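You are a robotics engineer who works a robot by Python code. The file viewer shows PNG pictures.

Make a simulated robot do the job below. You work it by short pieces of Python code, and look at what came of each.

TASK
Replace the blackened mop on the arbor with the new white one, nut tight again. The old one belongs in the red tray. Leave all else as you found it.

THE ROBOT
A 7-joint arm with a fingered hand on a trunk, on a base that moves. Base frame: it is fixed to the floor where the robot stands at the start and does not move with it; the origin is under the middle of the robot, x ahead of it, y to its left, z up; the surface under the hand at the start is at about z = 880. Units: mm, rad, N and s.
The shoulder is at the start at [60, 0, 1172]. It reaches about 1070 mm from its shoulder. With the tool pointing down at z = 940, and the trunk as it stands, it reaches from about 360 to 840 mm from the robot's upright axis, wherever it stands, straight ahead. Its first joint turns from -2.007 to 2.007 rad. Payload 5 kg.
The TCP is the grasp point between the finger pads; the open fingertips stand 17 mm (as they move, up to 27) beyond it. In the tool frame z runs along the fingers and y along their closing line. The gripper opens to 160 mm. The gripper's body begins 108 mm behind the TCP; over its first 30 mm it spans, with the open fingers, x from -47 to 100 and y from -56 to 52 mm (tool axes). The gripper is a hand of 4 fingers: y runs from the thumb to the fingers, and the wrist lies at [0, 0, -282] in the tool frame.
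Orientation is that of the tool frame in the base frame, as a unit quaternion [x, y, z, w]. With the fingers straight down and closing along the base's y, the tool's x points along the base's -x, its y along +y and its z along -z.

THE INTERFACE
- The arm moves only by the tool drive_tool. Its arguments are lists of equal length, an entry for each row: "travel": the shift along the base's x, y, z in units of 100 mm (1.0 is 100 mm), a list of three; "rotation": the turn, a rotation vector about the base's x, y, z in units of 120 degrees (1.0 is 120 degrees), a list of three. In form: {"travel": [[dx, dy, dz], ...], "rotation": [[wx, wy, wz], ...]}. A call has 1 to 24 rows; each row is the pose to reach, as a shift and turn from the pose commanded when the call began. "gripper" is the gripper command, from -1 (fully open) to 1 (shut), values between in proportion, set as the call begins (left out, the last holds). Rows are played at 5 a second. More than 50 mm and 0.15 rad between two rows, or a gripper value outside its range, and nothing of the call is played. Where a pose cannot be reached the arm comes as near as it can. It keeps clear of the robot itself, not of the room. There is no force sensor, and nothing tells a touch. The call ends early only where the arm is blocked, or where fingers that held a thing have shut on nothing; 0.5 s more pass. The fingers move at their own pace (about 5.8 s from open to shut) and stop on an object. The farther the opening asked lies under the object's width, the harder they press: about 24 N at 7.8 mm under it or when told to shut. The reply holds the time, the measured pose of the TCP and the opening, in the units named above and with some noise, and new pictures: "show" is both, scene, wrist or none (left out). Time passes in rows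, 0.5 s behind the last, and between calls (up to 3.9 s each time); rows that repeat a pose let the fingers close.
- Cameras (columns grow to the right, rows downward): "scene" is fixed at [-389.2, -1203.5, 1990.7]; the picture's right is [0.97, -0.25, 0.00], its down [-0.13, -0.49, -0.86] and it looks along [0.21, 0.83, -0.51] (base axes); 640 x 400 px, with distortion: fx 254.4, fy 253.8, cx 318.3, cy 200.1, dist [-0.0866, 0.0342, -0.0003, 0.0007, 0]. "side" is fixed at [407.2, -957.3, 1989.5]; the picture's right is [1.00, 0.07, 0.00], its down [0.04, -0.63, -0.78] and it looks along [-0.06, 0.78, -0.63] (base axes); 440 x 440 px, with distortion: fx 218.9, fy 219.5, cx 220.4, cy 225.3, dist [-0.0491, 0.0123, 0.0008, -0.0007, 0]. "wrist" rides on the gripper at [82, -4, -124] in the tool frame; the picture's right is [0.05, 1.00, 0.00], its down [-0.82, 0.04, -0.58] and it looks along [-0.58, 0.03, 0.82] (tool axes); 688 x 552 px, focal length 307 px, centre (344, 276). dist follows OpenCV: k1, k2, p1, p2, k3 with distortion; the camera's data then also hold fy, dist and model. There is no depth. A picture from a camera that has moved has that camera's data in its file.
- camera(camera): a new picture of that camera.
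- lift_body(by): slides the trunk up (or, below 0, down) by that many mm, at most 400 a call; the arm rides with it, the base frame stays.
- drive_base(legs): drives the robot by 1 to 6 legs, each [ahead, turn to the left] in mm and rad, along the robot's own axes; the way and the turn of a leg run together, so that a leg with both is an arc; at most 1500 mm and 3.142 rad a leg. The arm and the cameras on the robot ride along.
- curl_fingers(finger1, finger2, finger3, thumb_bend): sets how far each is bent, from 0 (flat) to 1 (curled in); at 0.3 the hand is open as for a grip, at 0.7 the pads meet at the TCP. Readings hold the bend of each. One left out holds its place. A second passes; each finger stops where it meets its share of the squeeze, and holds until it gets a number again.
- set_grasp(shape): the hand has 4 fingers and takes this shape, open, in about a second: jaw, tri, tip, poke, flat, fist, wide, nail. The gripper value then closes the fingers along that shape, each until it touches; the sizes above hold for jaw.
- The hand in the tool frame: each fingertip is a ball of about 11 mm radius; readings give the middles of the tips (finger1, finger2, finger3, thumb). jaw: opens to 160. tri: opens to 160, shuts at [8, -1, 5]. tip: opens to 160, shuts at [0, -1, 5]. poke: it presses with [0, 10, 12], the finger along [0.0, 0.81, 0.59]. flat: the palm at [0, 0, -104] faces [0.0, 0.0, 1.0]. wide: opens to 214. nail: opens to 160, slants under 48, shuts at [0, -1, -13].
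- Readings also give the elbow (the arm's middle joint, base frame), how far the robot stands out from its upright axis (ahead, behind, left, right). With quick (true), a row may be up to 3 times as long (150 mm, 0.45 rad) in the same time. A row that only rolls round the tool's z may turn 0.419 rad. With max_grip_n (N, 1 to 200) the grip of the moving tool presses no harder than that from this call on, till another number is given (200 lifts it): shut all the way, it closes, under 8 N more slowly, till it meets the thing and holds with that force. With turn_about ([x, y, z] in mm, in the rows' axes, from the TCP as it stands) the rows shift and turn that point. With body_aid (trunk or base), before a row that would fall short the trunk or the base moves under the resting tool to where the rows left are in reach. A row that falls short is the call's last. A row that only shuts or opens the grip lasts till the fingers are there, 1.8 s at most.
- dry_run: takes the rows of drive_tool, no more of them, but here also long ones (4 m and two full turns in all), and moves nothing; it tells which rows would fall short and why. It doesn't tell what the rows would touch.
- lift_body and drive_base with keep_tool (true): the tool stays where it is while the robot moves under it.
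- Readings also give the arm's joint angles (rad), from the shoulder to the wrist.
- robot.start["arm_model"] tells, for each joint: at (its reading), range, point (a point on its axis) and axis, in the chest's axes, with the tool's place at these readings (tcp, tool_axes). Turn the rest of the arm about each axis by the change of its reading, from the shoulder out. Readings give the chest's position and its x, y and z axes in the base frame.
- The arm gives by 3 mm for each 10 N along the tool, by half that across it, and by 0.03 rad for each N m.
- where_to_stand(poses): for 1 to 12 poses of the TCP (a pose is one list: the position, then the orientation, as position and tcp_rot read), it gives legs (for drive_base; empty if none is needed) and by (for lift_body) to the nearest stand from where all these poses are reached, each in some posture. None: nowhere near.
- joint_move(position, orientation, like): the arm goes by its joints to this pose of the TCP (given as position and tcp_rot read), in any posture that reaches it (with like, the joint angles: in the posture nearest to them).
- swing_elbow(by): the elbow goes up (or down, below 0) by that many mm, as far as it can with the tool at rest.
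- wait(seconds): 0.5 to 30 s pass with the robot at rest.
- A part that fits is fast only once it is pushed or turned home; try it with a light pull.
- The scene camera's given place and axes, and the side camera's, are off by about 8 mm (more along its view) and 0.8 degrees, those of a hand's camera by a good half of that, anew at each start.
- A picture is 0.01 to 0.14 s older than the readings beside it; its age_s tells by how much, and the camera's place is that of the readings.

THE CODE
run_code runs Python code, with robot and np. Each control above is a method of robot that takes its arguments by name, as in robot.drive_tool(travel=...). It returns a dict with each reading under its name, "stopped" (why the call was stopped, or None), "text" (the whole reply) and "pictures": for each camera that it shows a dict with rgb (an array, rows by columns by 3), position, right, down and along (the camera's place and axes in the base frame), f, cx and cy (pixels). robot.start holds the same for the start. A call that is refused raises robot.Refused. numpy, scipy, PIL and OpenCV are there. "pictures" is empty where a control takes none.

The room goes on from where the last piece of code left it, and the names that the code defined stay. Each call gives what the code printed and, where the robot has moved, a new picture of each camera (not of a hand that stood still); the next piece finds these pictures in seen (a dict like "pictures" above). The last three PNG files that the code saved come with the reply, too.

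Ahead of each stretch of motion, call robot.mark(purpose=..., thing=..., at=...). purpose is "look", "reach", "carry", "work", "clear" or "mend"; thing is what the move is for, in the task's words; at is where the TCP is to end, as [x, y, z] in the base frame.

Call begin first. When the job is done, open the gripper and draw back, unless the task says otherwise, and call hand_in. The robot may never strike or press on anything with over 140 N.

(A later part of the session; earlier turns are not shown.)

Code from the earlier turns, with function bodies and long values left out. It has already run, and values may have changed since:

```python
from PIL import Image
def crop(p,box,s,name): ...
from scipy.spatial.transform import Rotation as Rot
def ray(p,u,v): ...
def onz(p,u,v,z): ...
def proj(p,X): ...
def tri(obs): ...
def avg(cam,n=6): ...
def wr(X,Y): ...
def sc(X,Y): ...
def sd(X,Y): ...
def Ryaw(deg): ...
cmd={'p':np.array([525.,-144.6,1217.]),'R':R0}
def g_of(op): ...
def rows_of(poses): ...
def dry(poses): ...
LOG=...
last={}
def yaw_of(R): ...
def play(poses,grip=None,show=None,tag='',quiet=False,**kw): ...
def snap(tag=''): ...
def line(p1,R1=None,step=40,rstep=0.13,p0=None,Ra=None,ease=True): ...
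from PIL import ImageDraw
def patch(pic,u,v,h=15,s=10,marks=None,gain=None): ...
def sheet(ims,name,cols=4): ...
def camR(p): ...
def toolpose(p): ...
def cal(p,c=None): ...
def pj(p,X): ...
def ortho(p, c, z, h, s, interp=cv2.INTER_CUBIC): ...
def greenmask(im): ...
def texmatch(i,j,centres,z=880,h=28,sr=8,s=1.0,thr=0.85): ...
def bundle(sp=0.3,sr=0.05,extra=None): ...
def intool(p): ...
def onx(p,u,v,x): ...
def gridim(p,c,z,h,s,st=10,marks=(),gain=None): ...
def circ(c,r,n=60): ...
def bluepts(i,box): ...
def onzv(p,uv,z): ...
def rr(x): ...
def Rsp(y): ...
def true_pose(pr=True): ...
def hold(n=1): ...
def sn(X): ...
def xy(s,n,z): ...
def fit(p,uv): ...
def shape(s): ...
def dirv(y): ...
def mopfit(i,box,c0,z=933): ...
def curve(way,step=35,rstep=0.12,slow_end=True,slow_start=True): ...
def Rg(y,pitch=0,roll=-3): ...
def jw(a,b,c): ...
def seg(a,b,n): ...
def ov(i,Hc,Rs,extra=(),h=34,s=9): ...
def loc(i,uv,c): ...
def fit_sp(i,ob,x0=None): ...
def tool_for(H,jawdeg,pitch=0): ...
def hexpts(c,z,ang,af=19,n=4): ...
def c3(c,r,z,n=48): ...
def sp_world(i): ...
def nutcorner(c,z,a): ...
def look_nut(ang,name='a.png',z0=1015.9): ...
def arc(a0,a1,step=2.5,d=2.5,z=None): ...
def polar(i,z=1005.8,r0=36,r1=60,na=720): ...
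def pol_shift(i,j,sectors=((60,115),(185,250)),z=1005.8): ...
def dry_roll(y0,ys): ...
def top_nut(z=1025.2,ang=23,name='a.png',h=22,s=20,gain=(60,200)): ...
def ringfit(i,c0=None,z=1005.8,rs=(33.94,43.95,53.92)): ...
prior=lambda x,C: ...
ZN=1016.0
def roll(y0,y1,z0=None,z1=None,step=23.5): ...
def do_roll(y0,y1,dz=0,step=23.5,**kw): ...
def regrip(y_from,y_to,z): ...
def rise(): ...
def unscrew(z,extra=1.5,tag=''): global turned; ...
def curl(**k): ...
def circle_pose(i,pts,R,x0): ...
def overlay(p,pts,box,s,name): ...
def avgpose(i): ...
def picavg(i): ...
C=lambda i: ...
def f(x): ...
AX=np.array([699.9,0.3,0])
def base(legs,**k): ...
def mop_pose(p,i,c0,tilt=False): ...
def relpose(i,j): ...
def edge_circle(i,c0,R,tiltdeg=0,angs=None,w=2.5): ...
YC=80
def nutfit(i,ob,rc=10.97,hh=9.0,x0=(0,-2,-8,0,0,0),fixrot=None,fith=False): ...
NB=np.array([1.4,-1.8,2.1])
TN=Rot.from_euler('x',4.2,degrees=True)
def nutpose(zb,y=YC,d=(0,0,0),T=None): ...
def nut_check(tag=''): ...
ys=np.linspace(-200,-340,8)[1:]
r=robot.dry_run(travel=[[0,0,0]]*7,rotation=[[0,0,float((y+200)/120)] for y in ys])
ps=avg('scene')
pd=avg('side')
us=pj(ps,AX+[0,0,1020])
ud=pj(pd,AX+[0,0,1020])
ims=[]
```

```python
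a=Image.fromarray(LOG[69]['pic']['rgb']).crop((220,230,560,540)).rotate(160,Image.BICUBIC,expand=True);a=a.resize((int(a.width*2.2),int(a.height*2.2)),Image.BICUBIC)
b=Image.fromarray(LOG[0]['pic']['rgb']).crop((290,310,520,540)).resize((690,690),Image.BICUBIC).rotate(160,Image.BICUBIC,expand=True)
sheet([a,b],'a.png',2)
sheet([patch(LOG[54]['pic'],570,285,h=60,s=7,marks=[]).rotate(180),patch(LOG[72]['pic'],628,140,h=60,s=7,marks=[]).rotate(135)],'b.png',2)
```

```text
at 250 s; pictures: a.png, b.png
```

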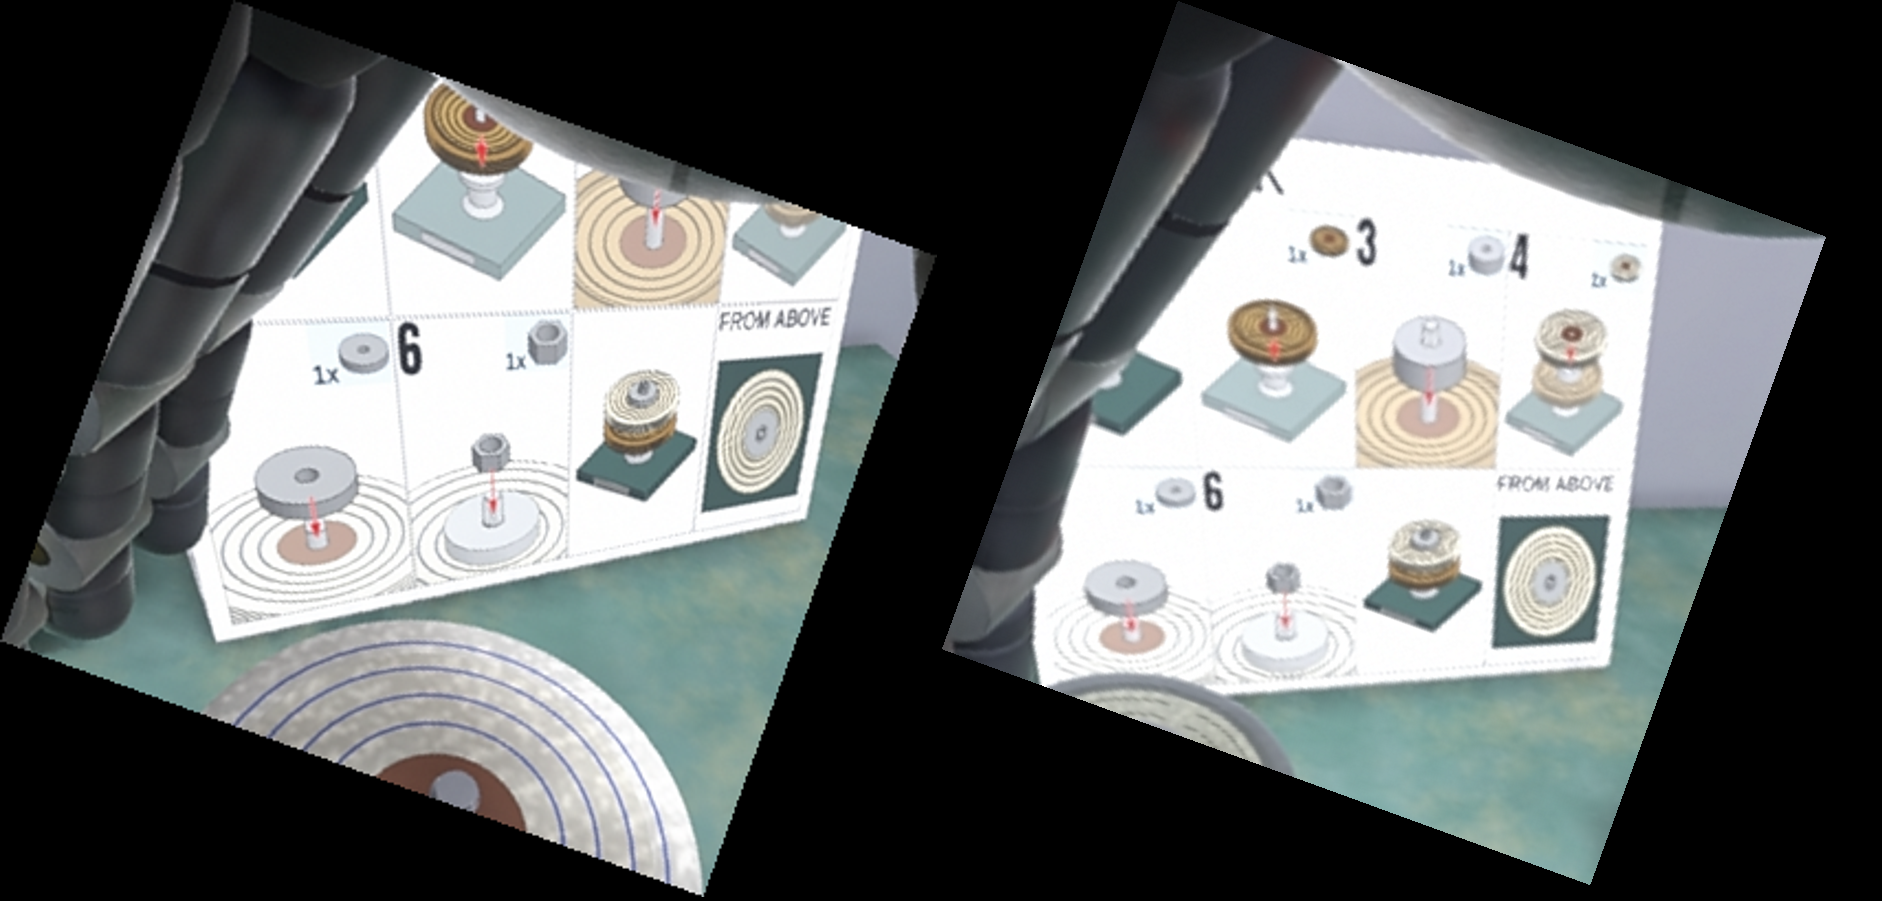

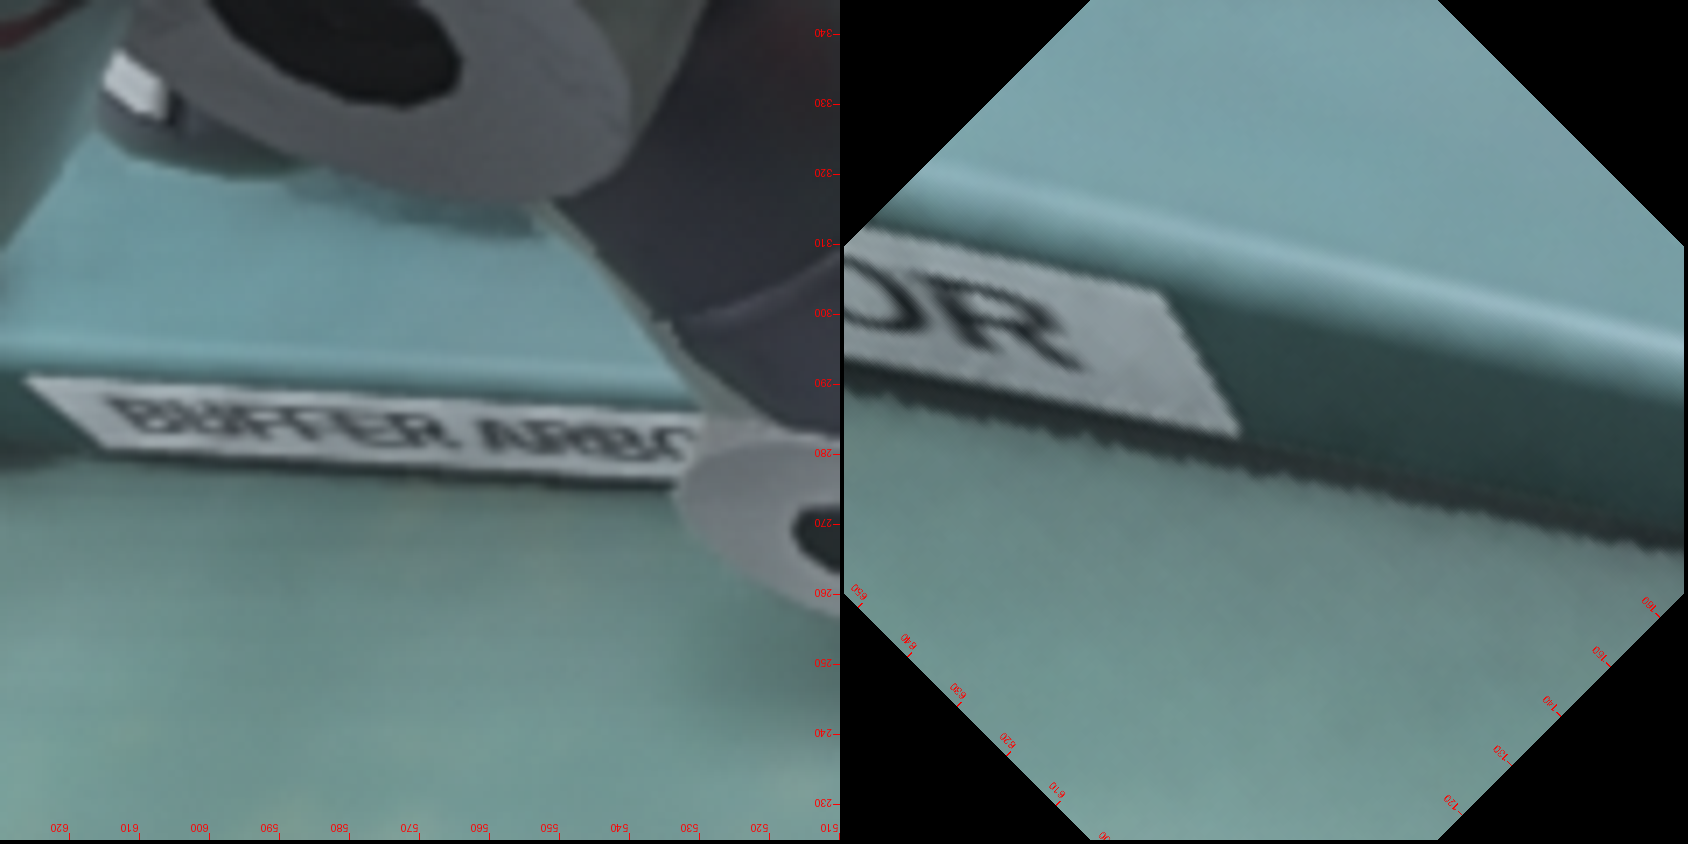

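```python
def roll2(y0,y1,pf,step=23.5,tag='roll',**kw):
    # pf(t,y) -> position
    n=int(np.ceil(abs(y1-y0)/step+1));w=np.ones(n);w[0]=.5;w[-1]=.5;t=np.cumsum(w)/w.sum();ys=y0+(y1-y0)*t
    P=[np.array(pf(a,y),float) for a,y in zip(t,ys)]
    r=robot.drive_tool(travel=[((p-cmd['p'])/100).tolist() for p in P],rotation=[[0,0,float((y-y0)/120)] for y in ys],**kw);last.clear();last.update(r)
    if r['stopped']:
        print('STOPPED',r['text']);cmd['p']=np.array(r['position']);cmd['R']=Rot.from_quat(r['tcp_rot'])
    else: cmd['p'],cmd['R']=P[-1],Ryaw(y1)
    print(tag,'t',r['time_s'],'dp',np.array(r['position'])-cmd['p'],'dR',np.degrees((Rot.from_quat(r['tcp_rot'])*cmd['R'].inv()).as_rotvec()),'open',r['opening'],'q7',r['joint angles'][6],r['fingertips'][1::2],r["joints allow a turn about the tool's z of"])
    if kw.get('show'): snap(tag)
    return r
print(AX)
off=cmd['R'].inv().apply(cmd['p']*[1,1,0]-AX);z0=cmd['p'][2];print(off)
robot.mark(purpose='work',thing='nut',at=[699.9,0.3,1017.5])
r=roll2(-200,-320,lambda t,y:AX+Ryaw(y).apply(off*(1-.4*t))+[0,0,z0-.6*t],show='wrist',tag='stroke1b')
top_nut(1033,40)
```

```text
[699.9   0.3   0. ]
[-1.84  1.75  0.  ]
stroke1b t 251.8 dp [-0.17  1.38  1.56] dR [ 0.11  0.04 -0.48] open 9.8 q7 3.019 [[-0.9, 14.7, -11.1], [0.2, -20.1, -14.2]] [0.698, -6.283]
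LOG 91 stroke1b
at 252 s; pictures: scene, wrist, side, a.png
```

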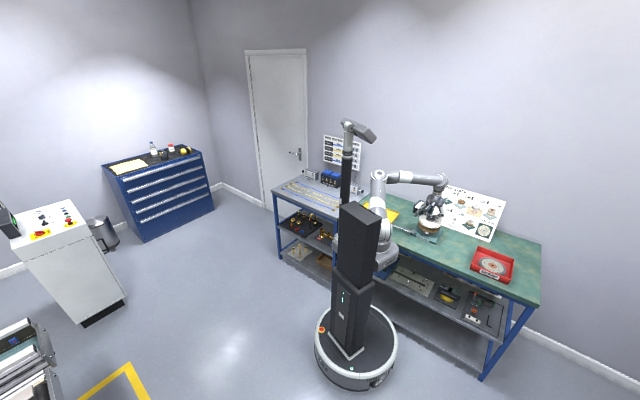

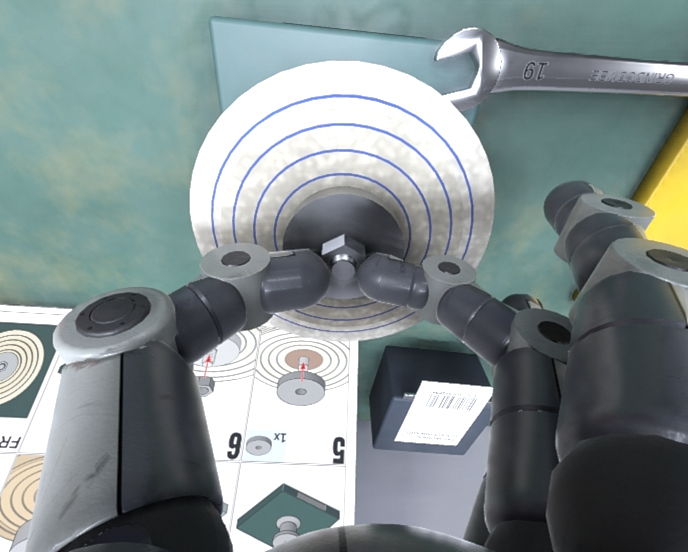

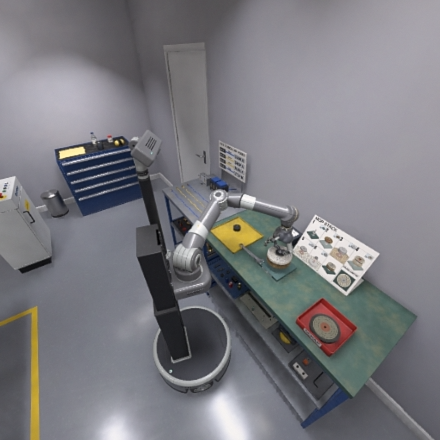

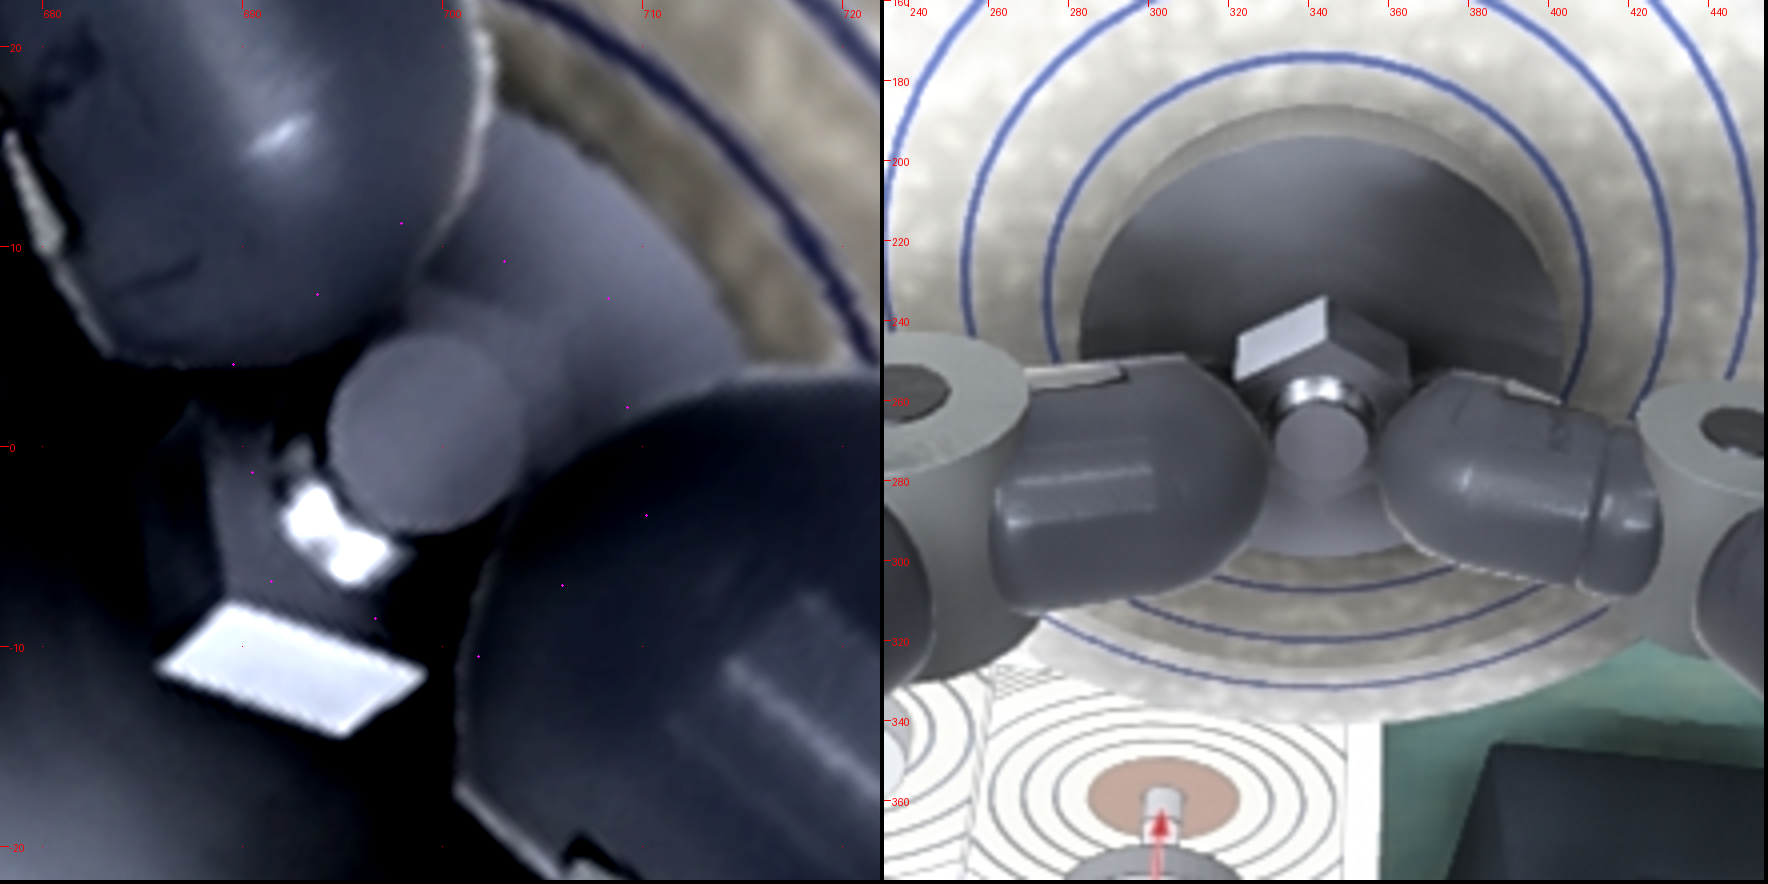

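```python
def regrip2(y0,y1,z,n=14):
    play(hold(),grip=g_of(30),quiet=True);p0=cmd['p'].copy();p1=AX+[0,0,z]
    r=roll2(y0,y1,lambda t,y:p0+(p1-p0)*t,tag='back')
    if r['stopped']: return False
    play(hold(),grip=1,quiet=True,max_grip_n=n);print('  grip',last['time_s'],last['opening'],last['joint angles']);return True
robot.mark(purpose='work',thing='nut',at=[699.9,0.3,1017.2])
if regrip2(-320,100,1019.0):
    snap('regrip2')
    if 8<last['opening']<13:
        roll2(100,-260,lambda t,y:AX+[0,0,1019.0-1.75*t],show='wrist',tag='stroke2')
sheet([patch(C(i),344,265,h=45,s=10,marks=[]) for i in (len(LOG)-2,len(LOG)-1)],'a.png',2)
```

```text
Traceback (most recent call last):
  File "code94", line 7, in <module>
    if regrip2(-320,100,1019.0):
       ~~~~~~~^^^^^^^^^^^^^^^^^
  File "code94", line 3, in regrip2
    r=roll2(y0,y1,lambda t,y:p0+(p1-p0)*t,tag='back')
  File "code93", line 5, in roll2
    r=robot.drive_tool(travel=[((p-cmd['p'])/100).tolist() for p in P],rotation=[[0,0,float((y-y0)/120)] for y in ys],**kw);last.clear();last.update(r)
Refused: 3.4027777777777777 is not a number from -3.33333 to 3.33333
at 253 s; pictures: scene, wrist, side
```

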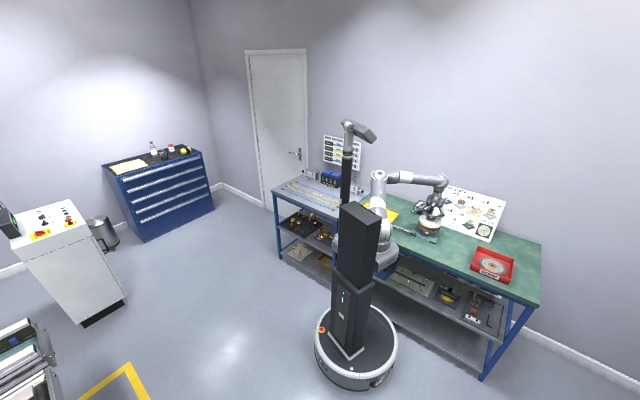

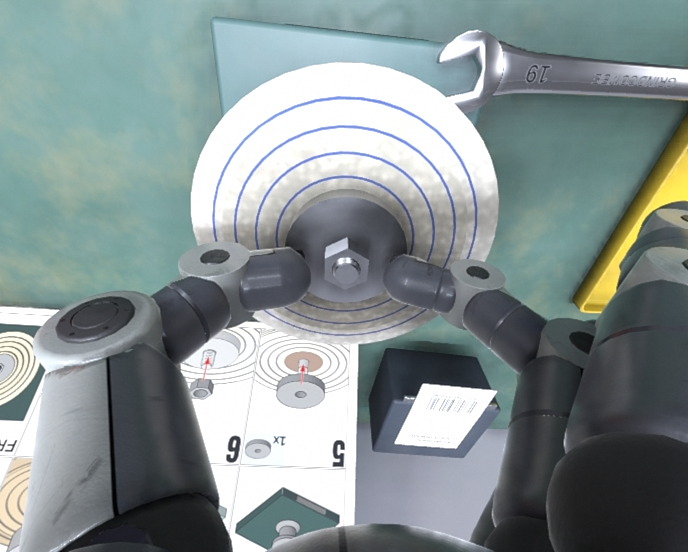

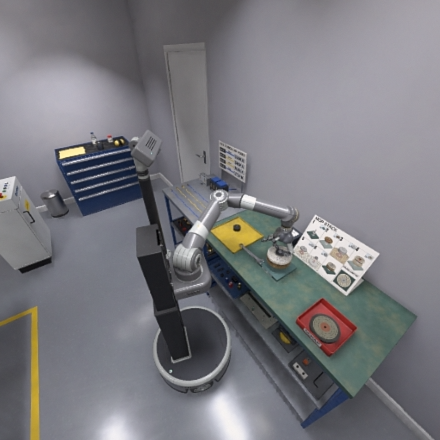

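```python
p0=cmd['p'].copy();p1=AX+[0,0,1019.0]
r=roll2(-320,79,lambda t,y:p0+(p1-p0)*t,tag='back')
if not r['stopped']:
    play([(p1,Ryaw(100))]*5,grip=1,max_grip_n=14,show='wrist',tag='regrip2')
    if 8<last['opening']<13 and not last['stopped']:
        roll2(100,-260,lambda t,y:AX+[0,0,1019.0-1.75*t],show='wrist',tag='stroke2')
sheet([patch(C(i),344,265,h=45,s=10,marks=[]) for i in (len(LOG)-2,len(LOG)-1)],'a.png',2)
```

```text
back t 257.4 dp [ 1.  -1.4  0.6] dR [-0.18 -0.15  0.13] open 30.6 q7 -2.854 [[0.1, 25.6, -11.9], [0.0, -28.0, -14.1]] [6.283, -0.175]
regrip2 t 259.4 pos [700.2, -1.3, 1019.6] dp [ 0.3 -1.6  0.6] dR [-0.22 -0.26 -0.43] open 13.7 q [0.318, 0.534, 0.459, 1.689, -0.597, 1.154, -3.011]
LOG 92 regrip2
at 259 s; pictures: scene, wrist, side, a.png
```

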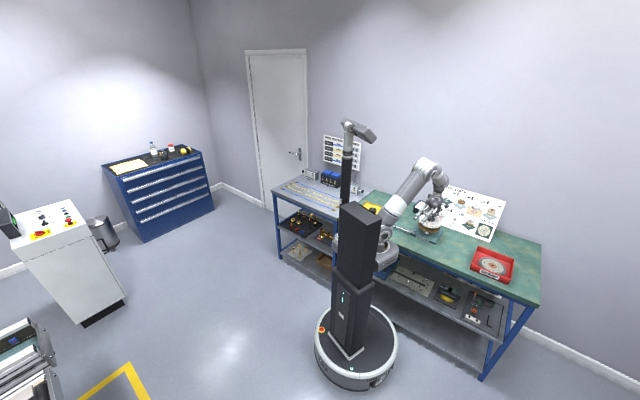

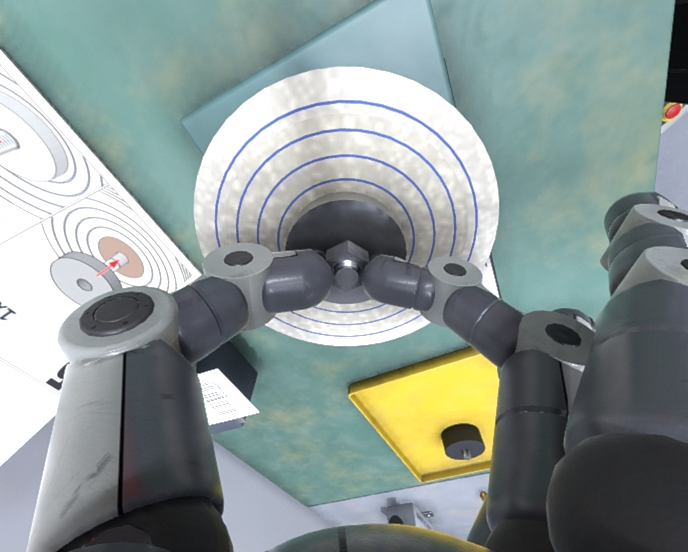

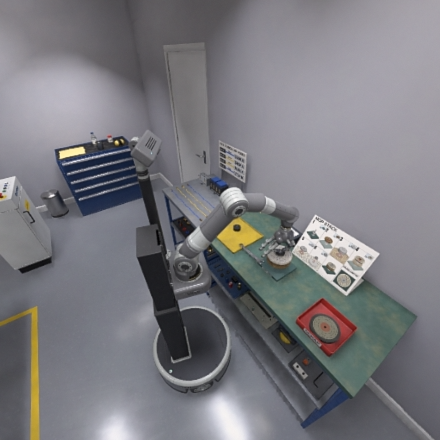

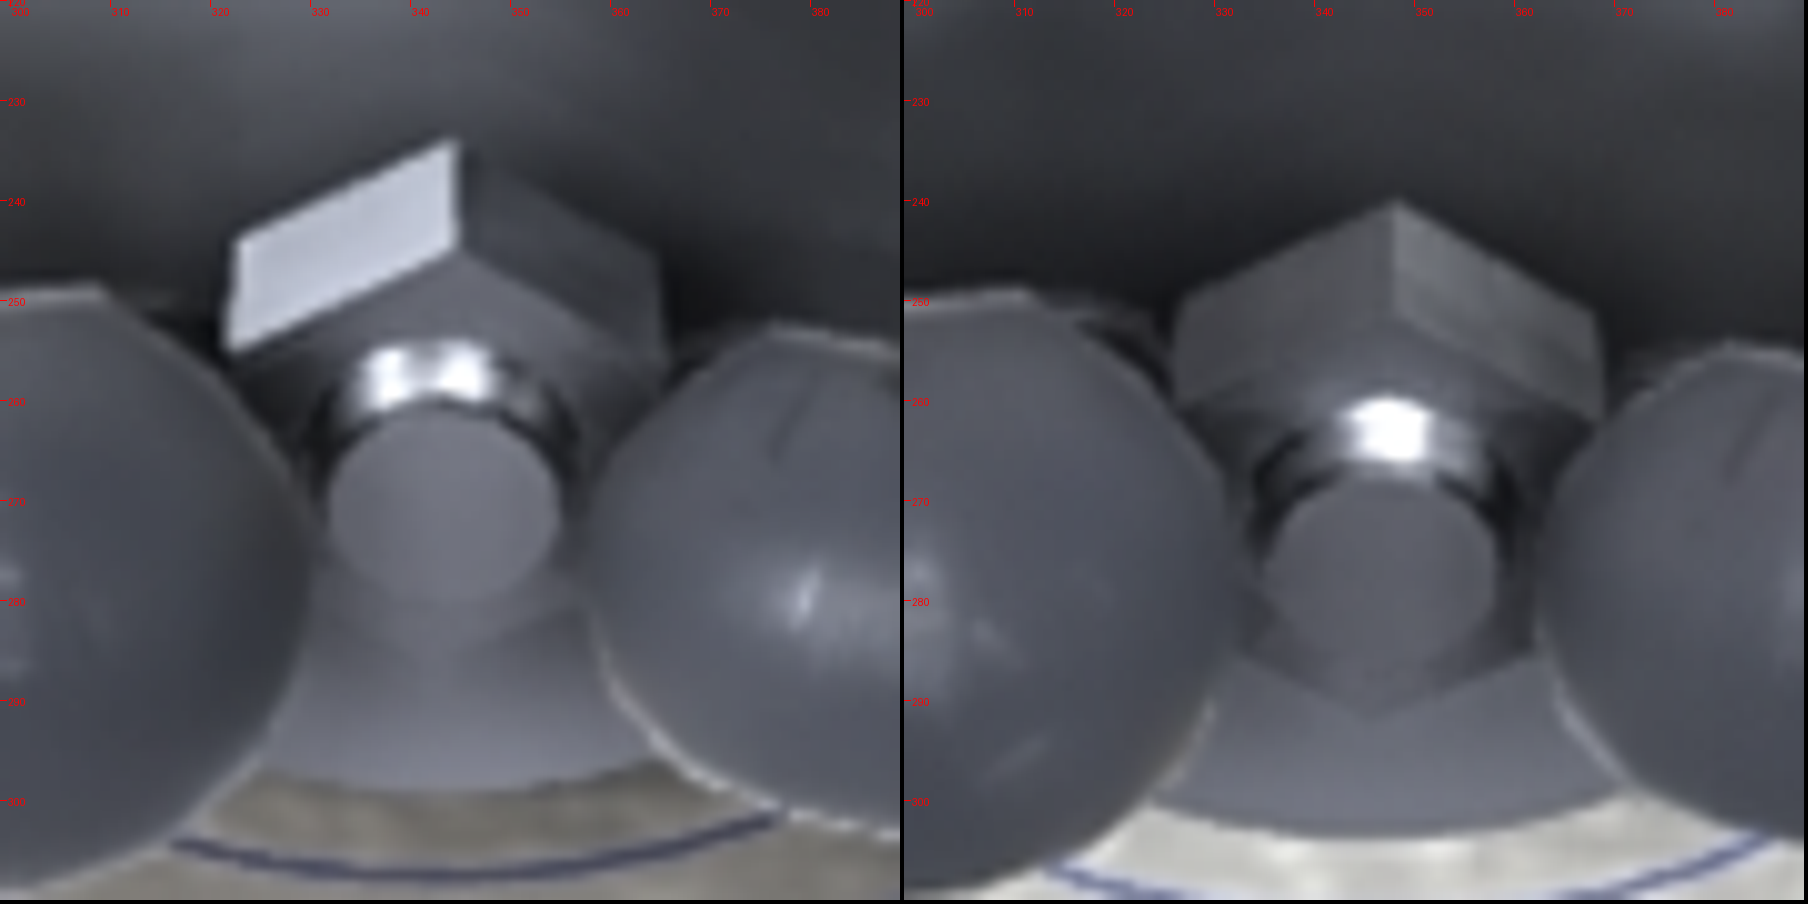

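```python
roll2(100,-260,lambda t,y:AX+[0,0,1019.0-1.75*t],show='wrist',tag='stroke2')
sheet([patch(C(i),344,265,h=45,s=7,marks=[]) for i in (len(LOG)-2,len(LOG)-1,36)],'a.png',3)
```

```text
stroke2 t 263.4 dp [-0.2  -0.3   0.85] dR [-0.22 -0.26 -0.59] open 12.5 q7 2.592 [[0.8, 16.0, -12.2], [0.0, -19.1, -14.1]] [1.745, -6.283]
LOG 93 stroke2
at 263 s; pictures: scene, wrist, side, a.png
```

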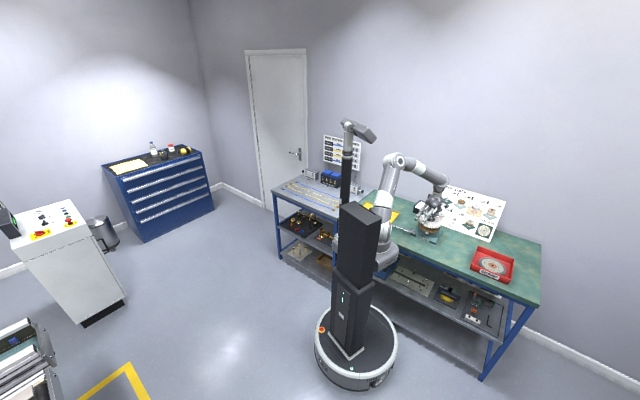

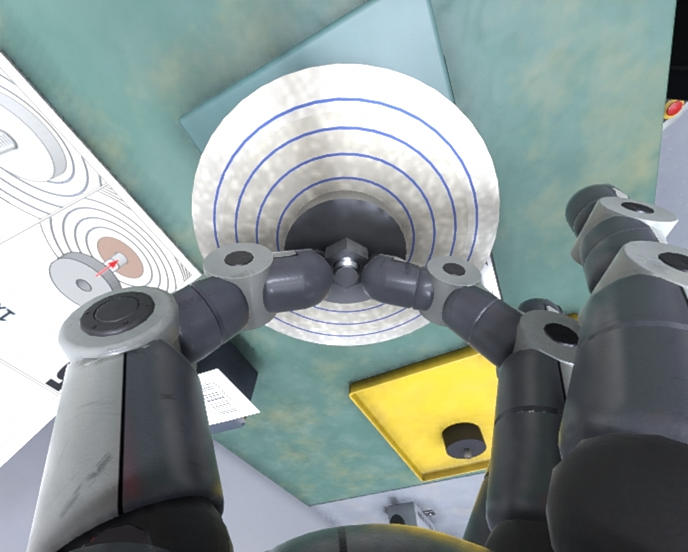

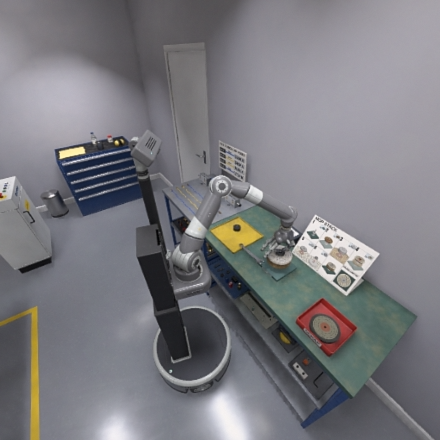

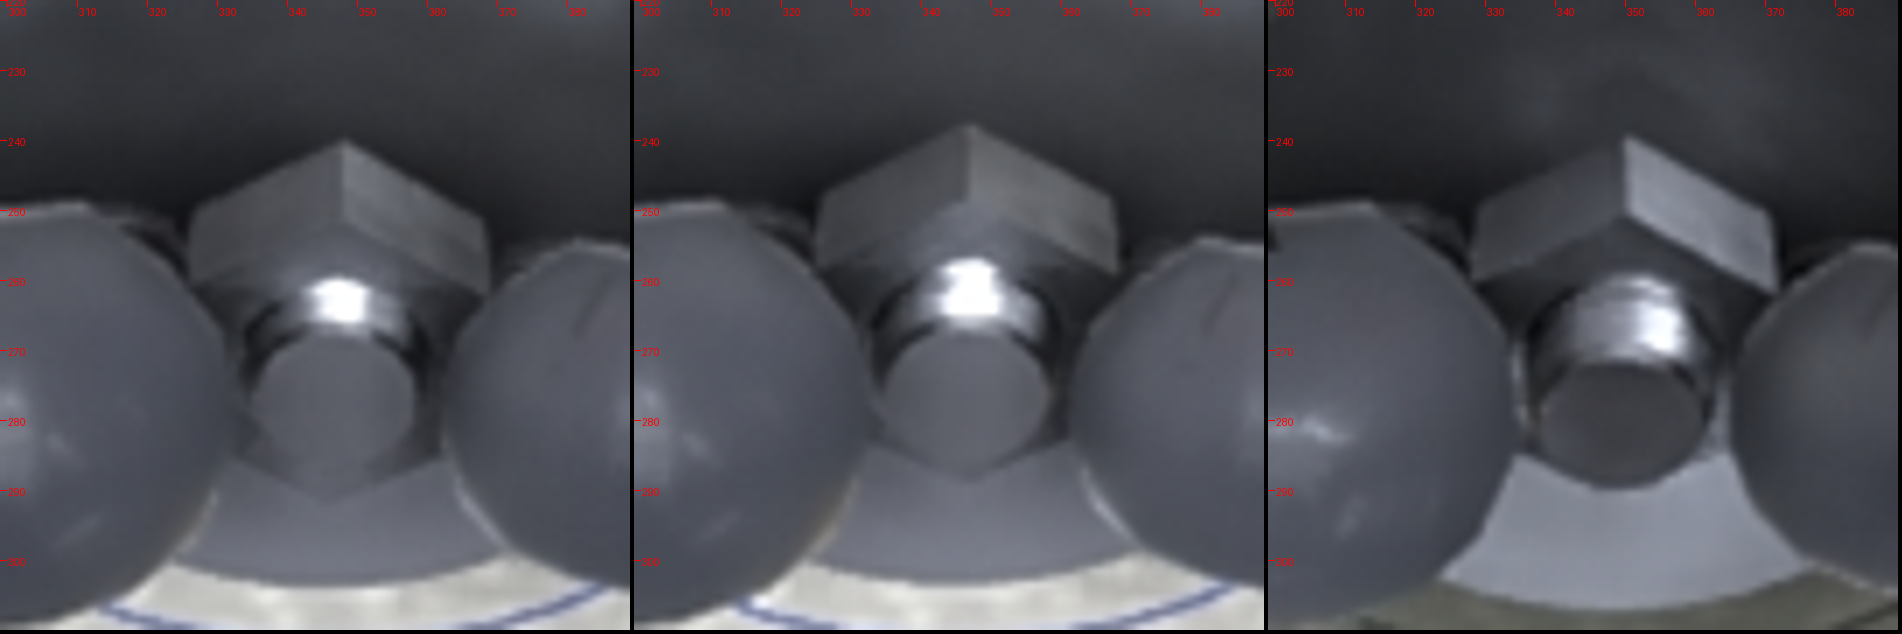

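```python
print([(i,LOG[i]['tag']) for i in range(26,42)])
sheet([patch(C(i),348,265,h=30,s=10,marks=[],gain=97) for i in (90,92,93,36,37,38)],'a.png',3)
```

```text
[(26, 'jaw lift'), (27, 'pre-engage'), (28, 'at nut'), (29, 'on nut'), (30, 'turn1'), (31, 'turn2'), (32, 'parked'), (33, 'let go'), (34, 'over nut'), (35, 'around nut'), (36, 'pinch'), (37, 'stroke1'), (38, 'stroke2'), (39, 'stroke3'), (40, 'stroke4'), (41, 'nut off')]
at 263 s; pictures: a.png
```

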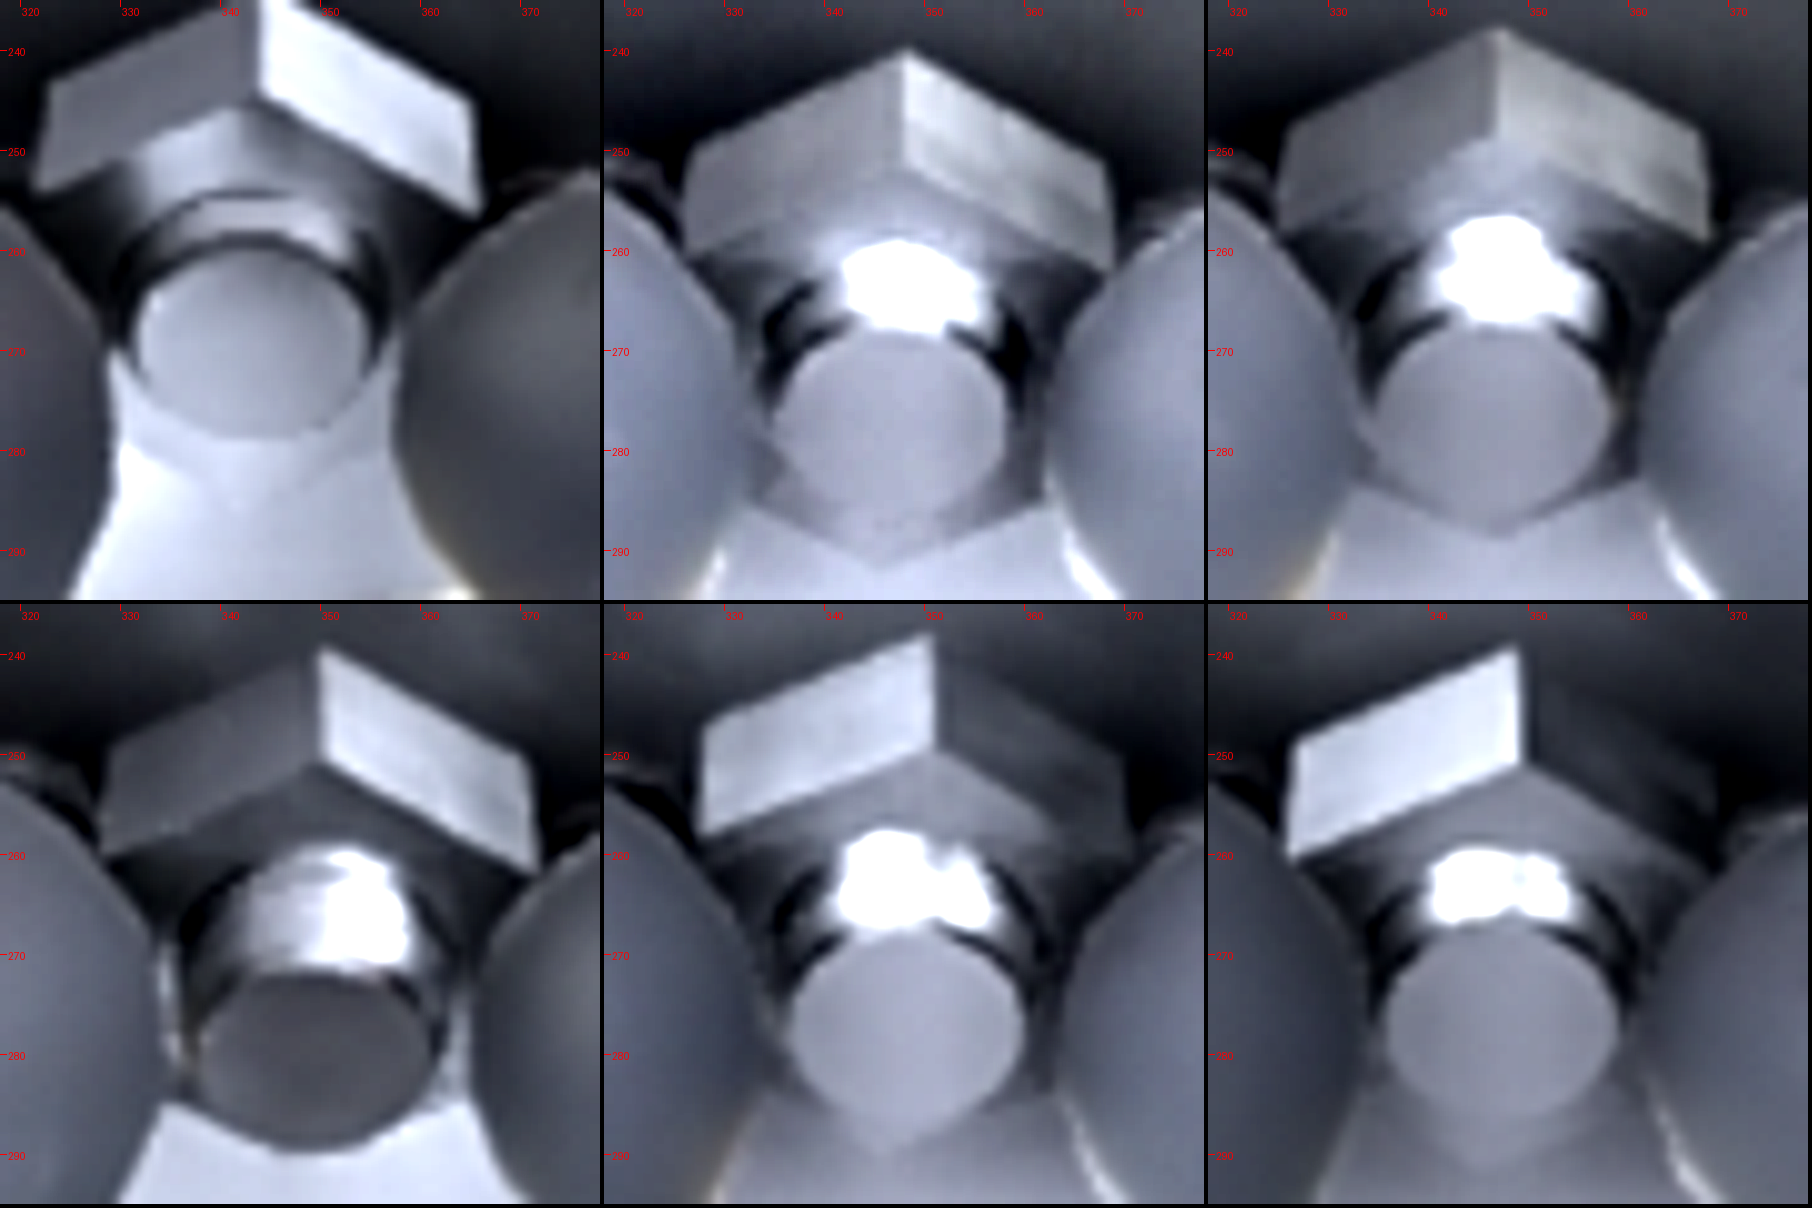

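```python
robot.mark(purpose='work',thing='nut',at=[699.9,0.3,1016.0])
if regrip2(-260,100,1017.4):
    snap('regrip3')
    if 8<last['opening']<15:
        roll2(100,-200,lambda t,y:AX+[0,0,1017.4-1.4*t],show='wrist',tag='stroke3')
true_pose()
sheet([patch(C(i),348,265,h=30,s=10,marks=[],gain=97) for i in (len(LOG)-2,len(LOG)-1,36)],'a.png',3)
```

```text
back t 268.8 dp [ 2.9 -0.7  0. ] dR [-0.32 -0.03  0.07] open 30.0 q7 -2.997 [[0.1, 26.2, -11.3], [0.0, -28.1, -14.2]] [6.283, -0.175]
  grip 270.5 14.5 [0.349, 0.548, 0.503, 1.686, -0.63, 1.159, -2.993]
LOG 94 regrip3
stroke3 t 273.8 dp [-0.1  0.4  1.3] dR [ 0.23 -0.04 -0.51] open 14.0 q7 1.712 [[-0.2, 16.8, -11.8], [0.1, -18.8, -14.6]] [2.793, -5.411]
LOG 95 stroke3
  cam-pose [ 699.26   -0.04 1015.71] dp [-0.64 -0.34 -0.29] dR [ 0.29 -0.16 -0.44]
at 274 s; pictures: scene, wrist, side, a.png
```

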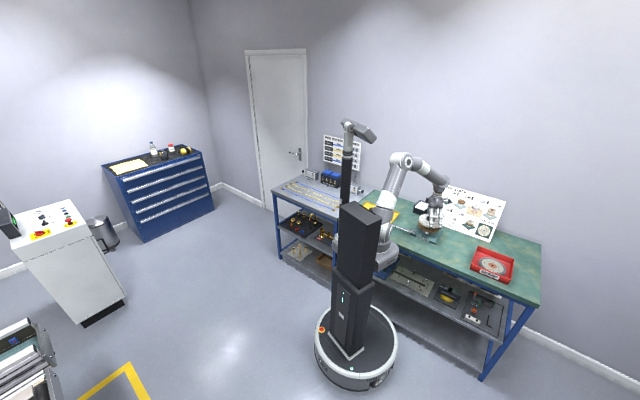

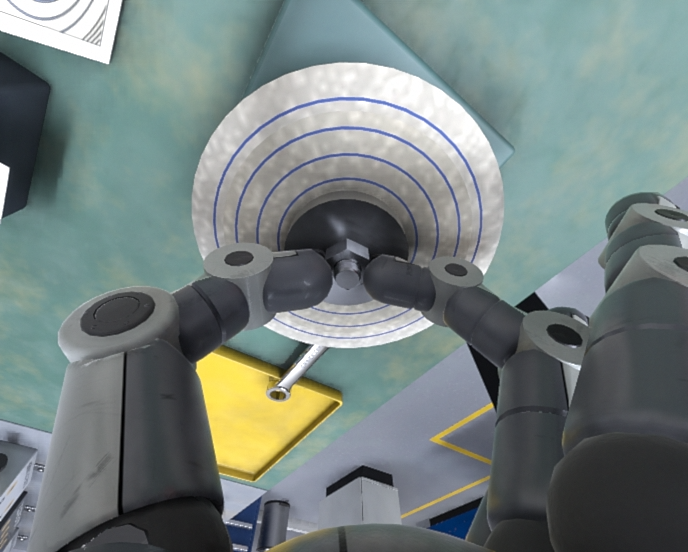

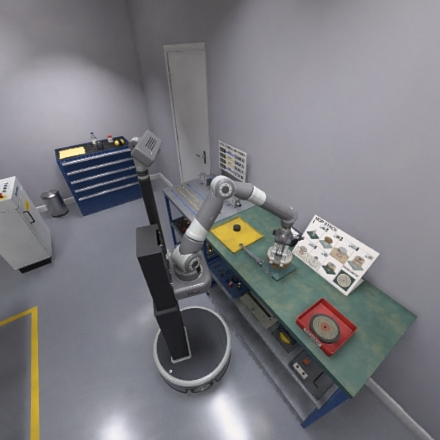

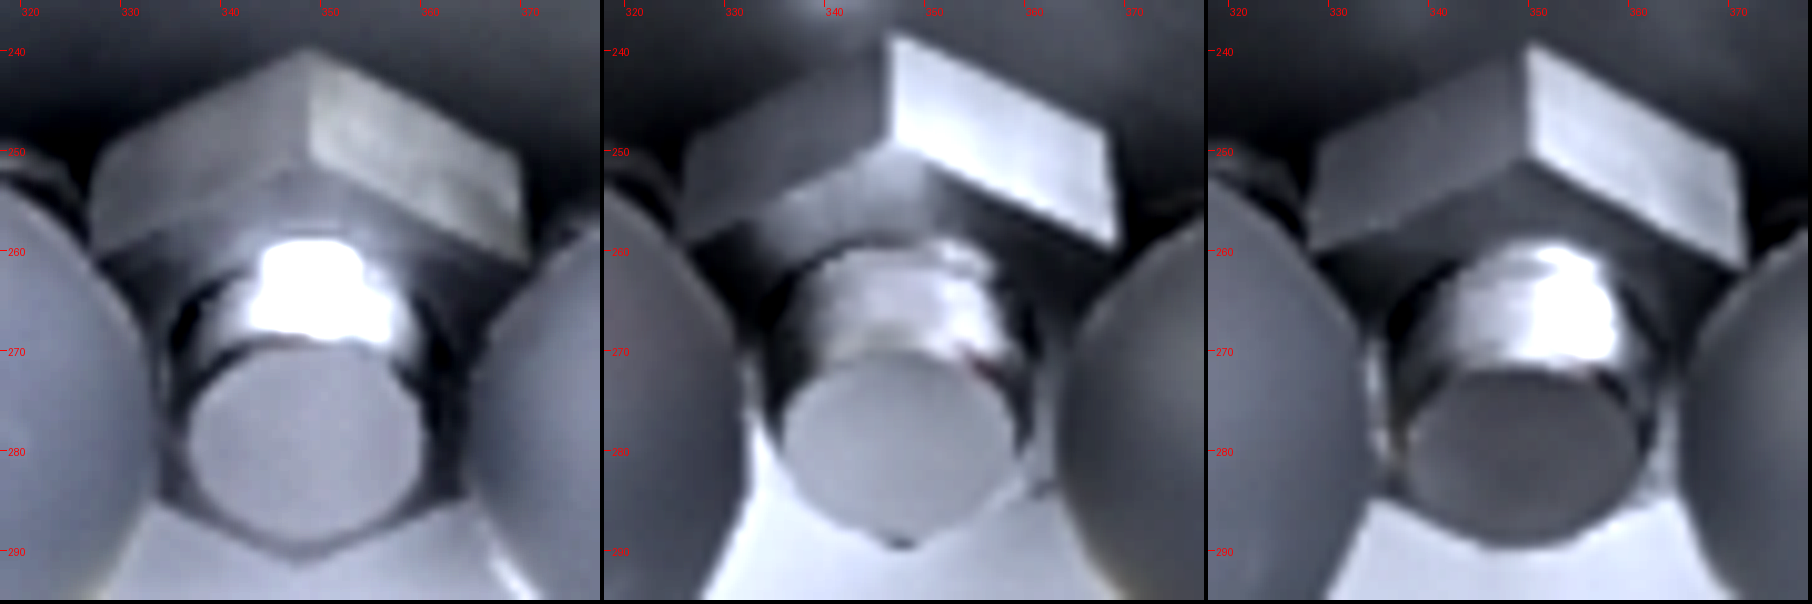

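```python
roll2(-200,-222,lambda t,y:AX+[0,0,1016.0],step=8,show='wrist',tag='snug')
true_pose()
sheet([patch(C(i),348,265,h=30,s=10,marks=[],gain=97) for i in (len(LOG)-2,len(LOG)-1,36)],'a.png',3)
```

```text
snug t 275.1 dp [-0.1  0.5  1.4] dR [-0.04 -0.11 -0.2 ] open 14.0 q7 2.039 [[-0.2, 16.8, -11.8], [0.1, -18.8, -14.6]] [2.443, -5.76]
LOG 96 snug
  cam-pose [ 699.74    0.56 1015.75] dp [-0.16  0.26 -0.25] dR [-0.14 -0.2  -0.16]
at 275 s; pictures: scene, wrist, side, a.png
```

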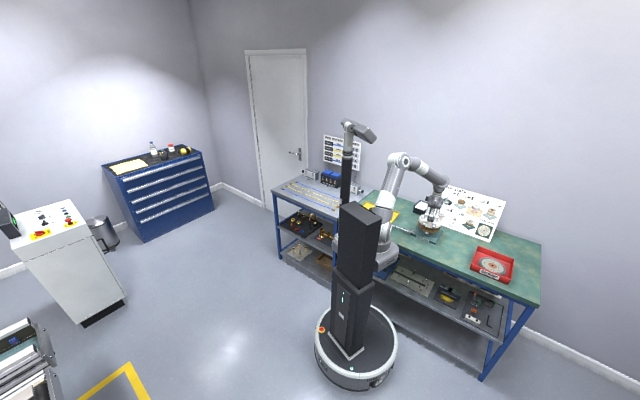

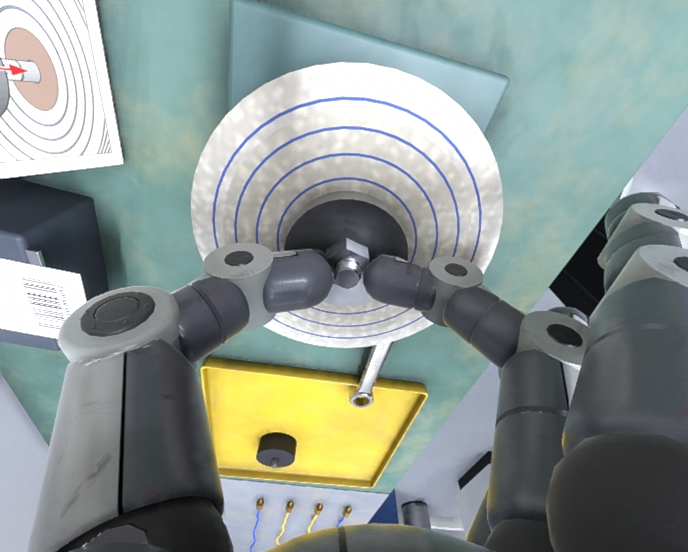

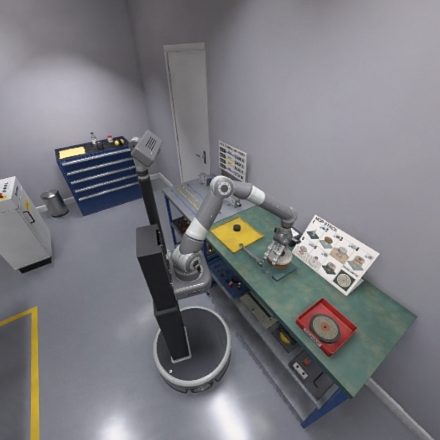

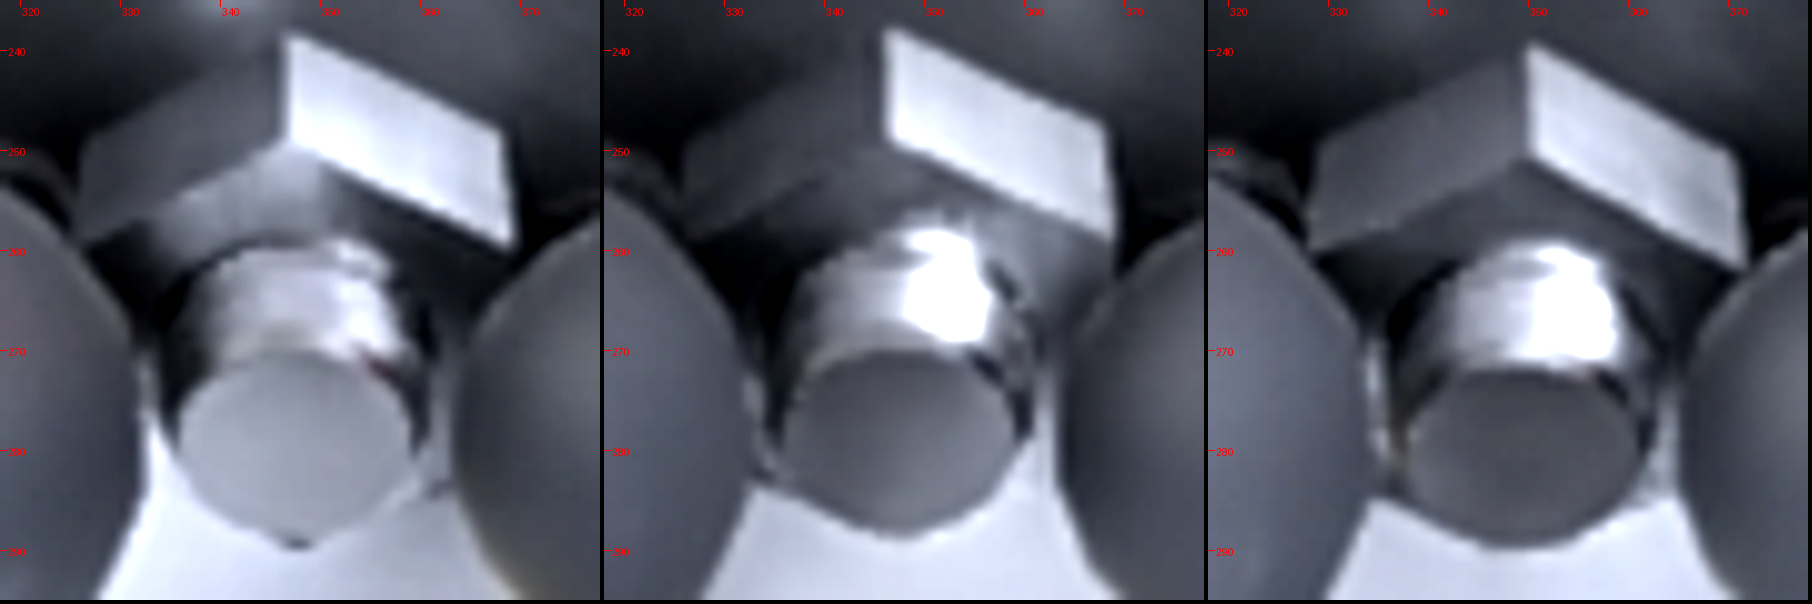

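```python
roll2(-222,-250,lambda t,y:AX+[0,0,1016.0],step=9,show='wrist',tag='snug2')
true_pose()
sheet([patch(C(i),348,265,h=30,s=10,marks=[],gain=97) for i in (len(LOG)-2,len(LOG)-1,36)],'a.png',3)
```

```text
snug2 t 276.5 dp [0.2 0.3 1.2] dR [-0.04 -0.25  0.11] open 13.2 q7 2.44 [[-0.2, 16.8, -11.8], [-0.4, -18.3, -14.1]] [1.92, -6.283]
LOG 97 snug2
  cam-pose [ 700.64    1.62 1015.38] dp [ 0.74  1.32 -0.62] dR [ 0.01 -0.42  0.11]
at 276 s; pictures: scene, wrist, side, a.png
```

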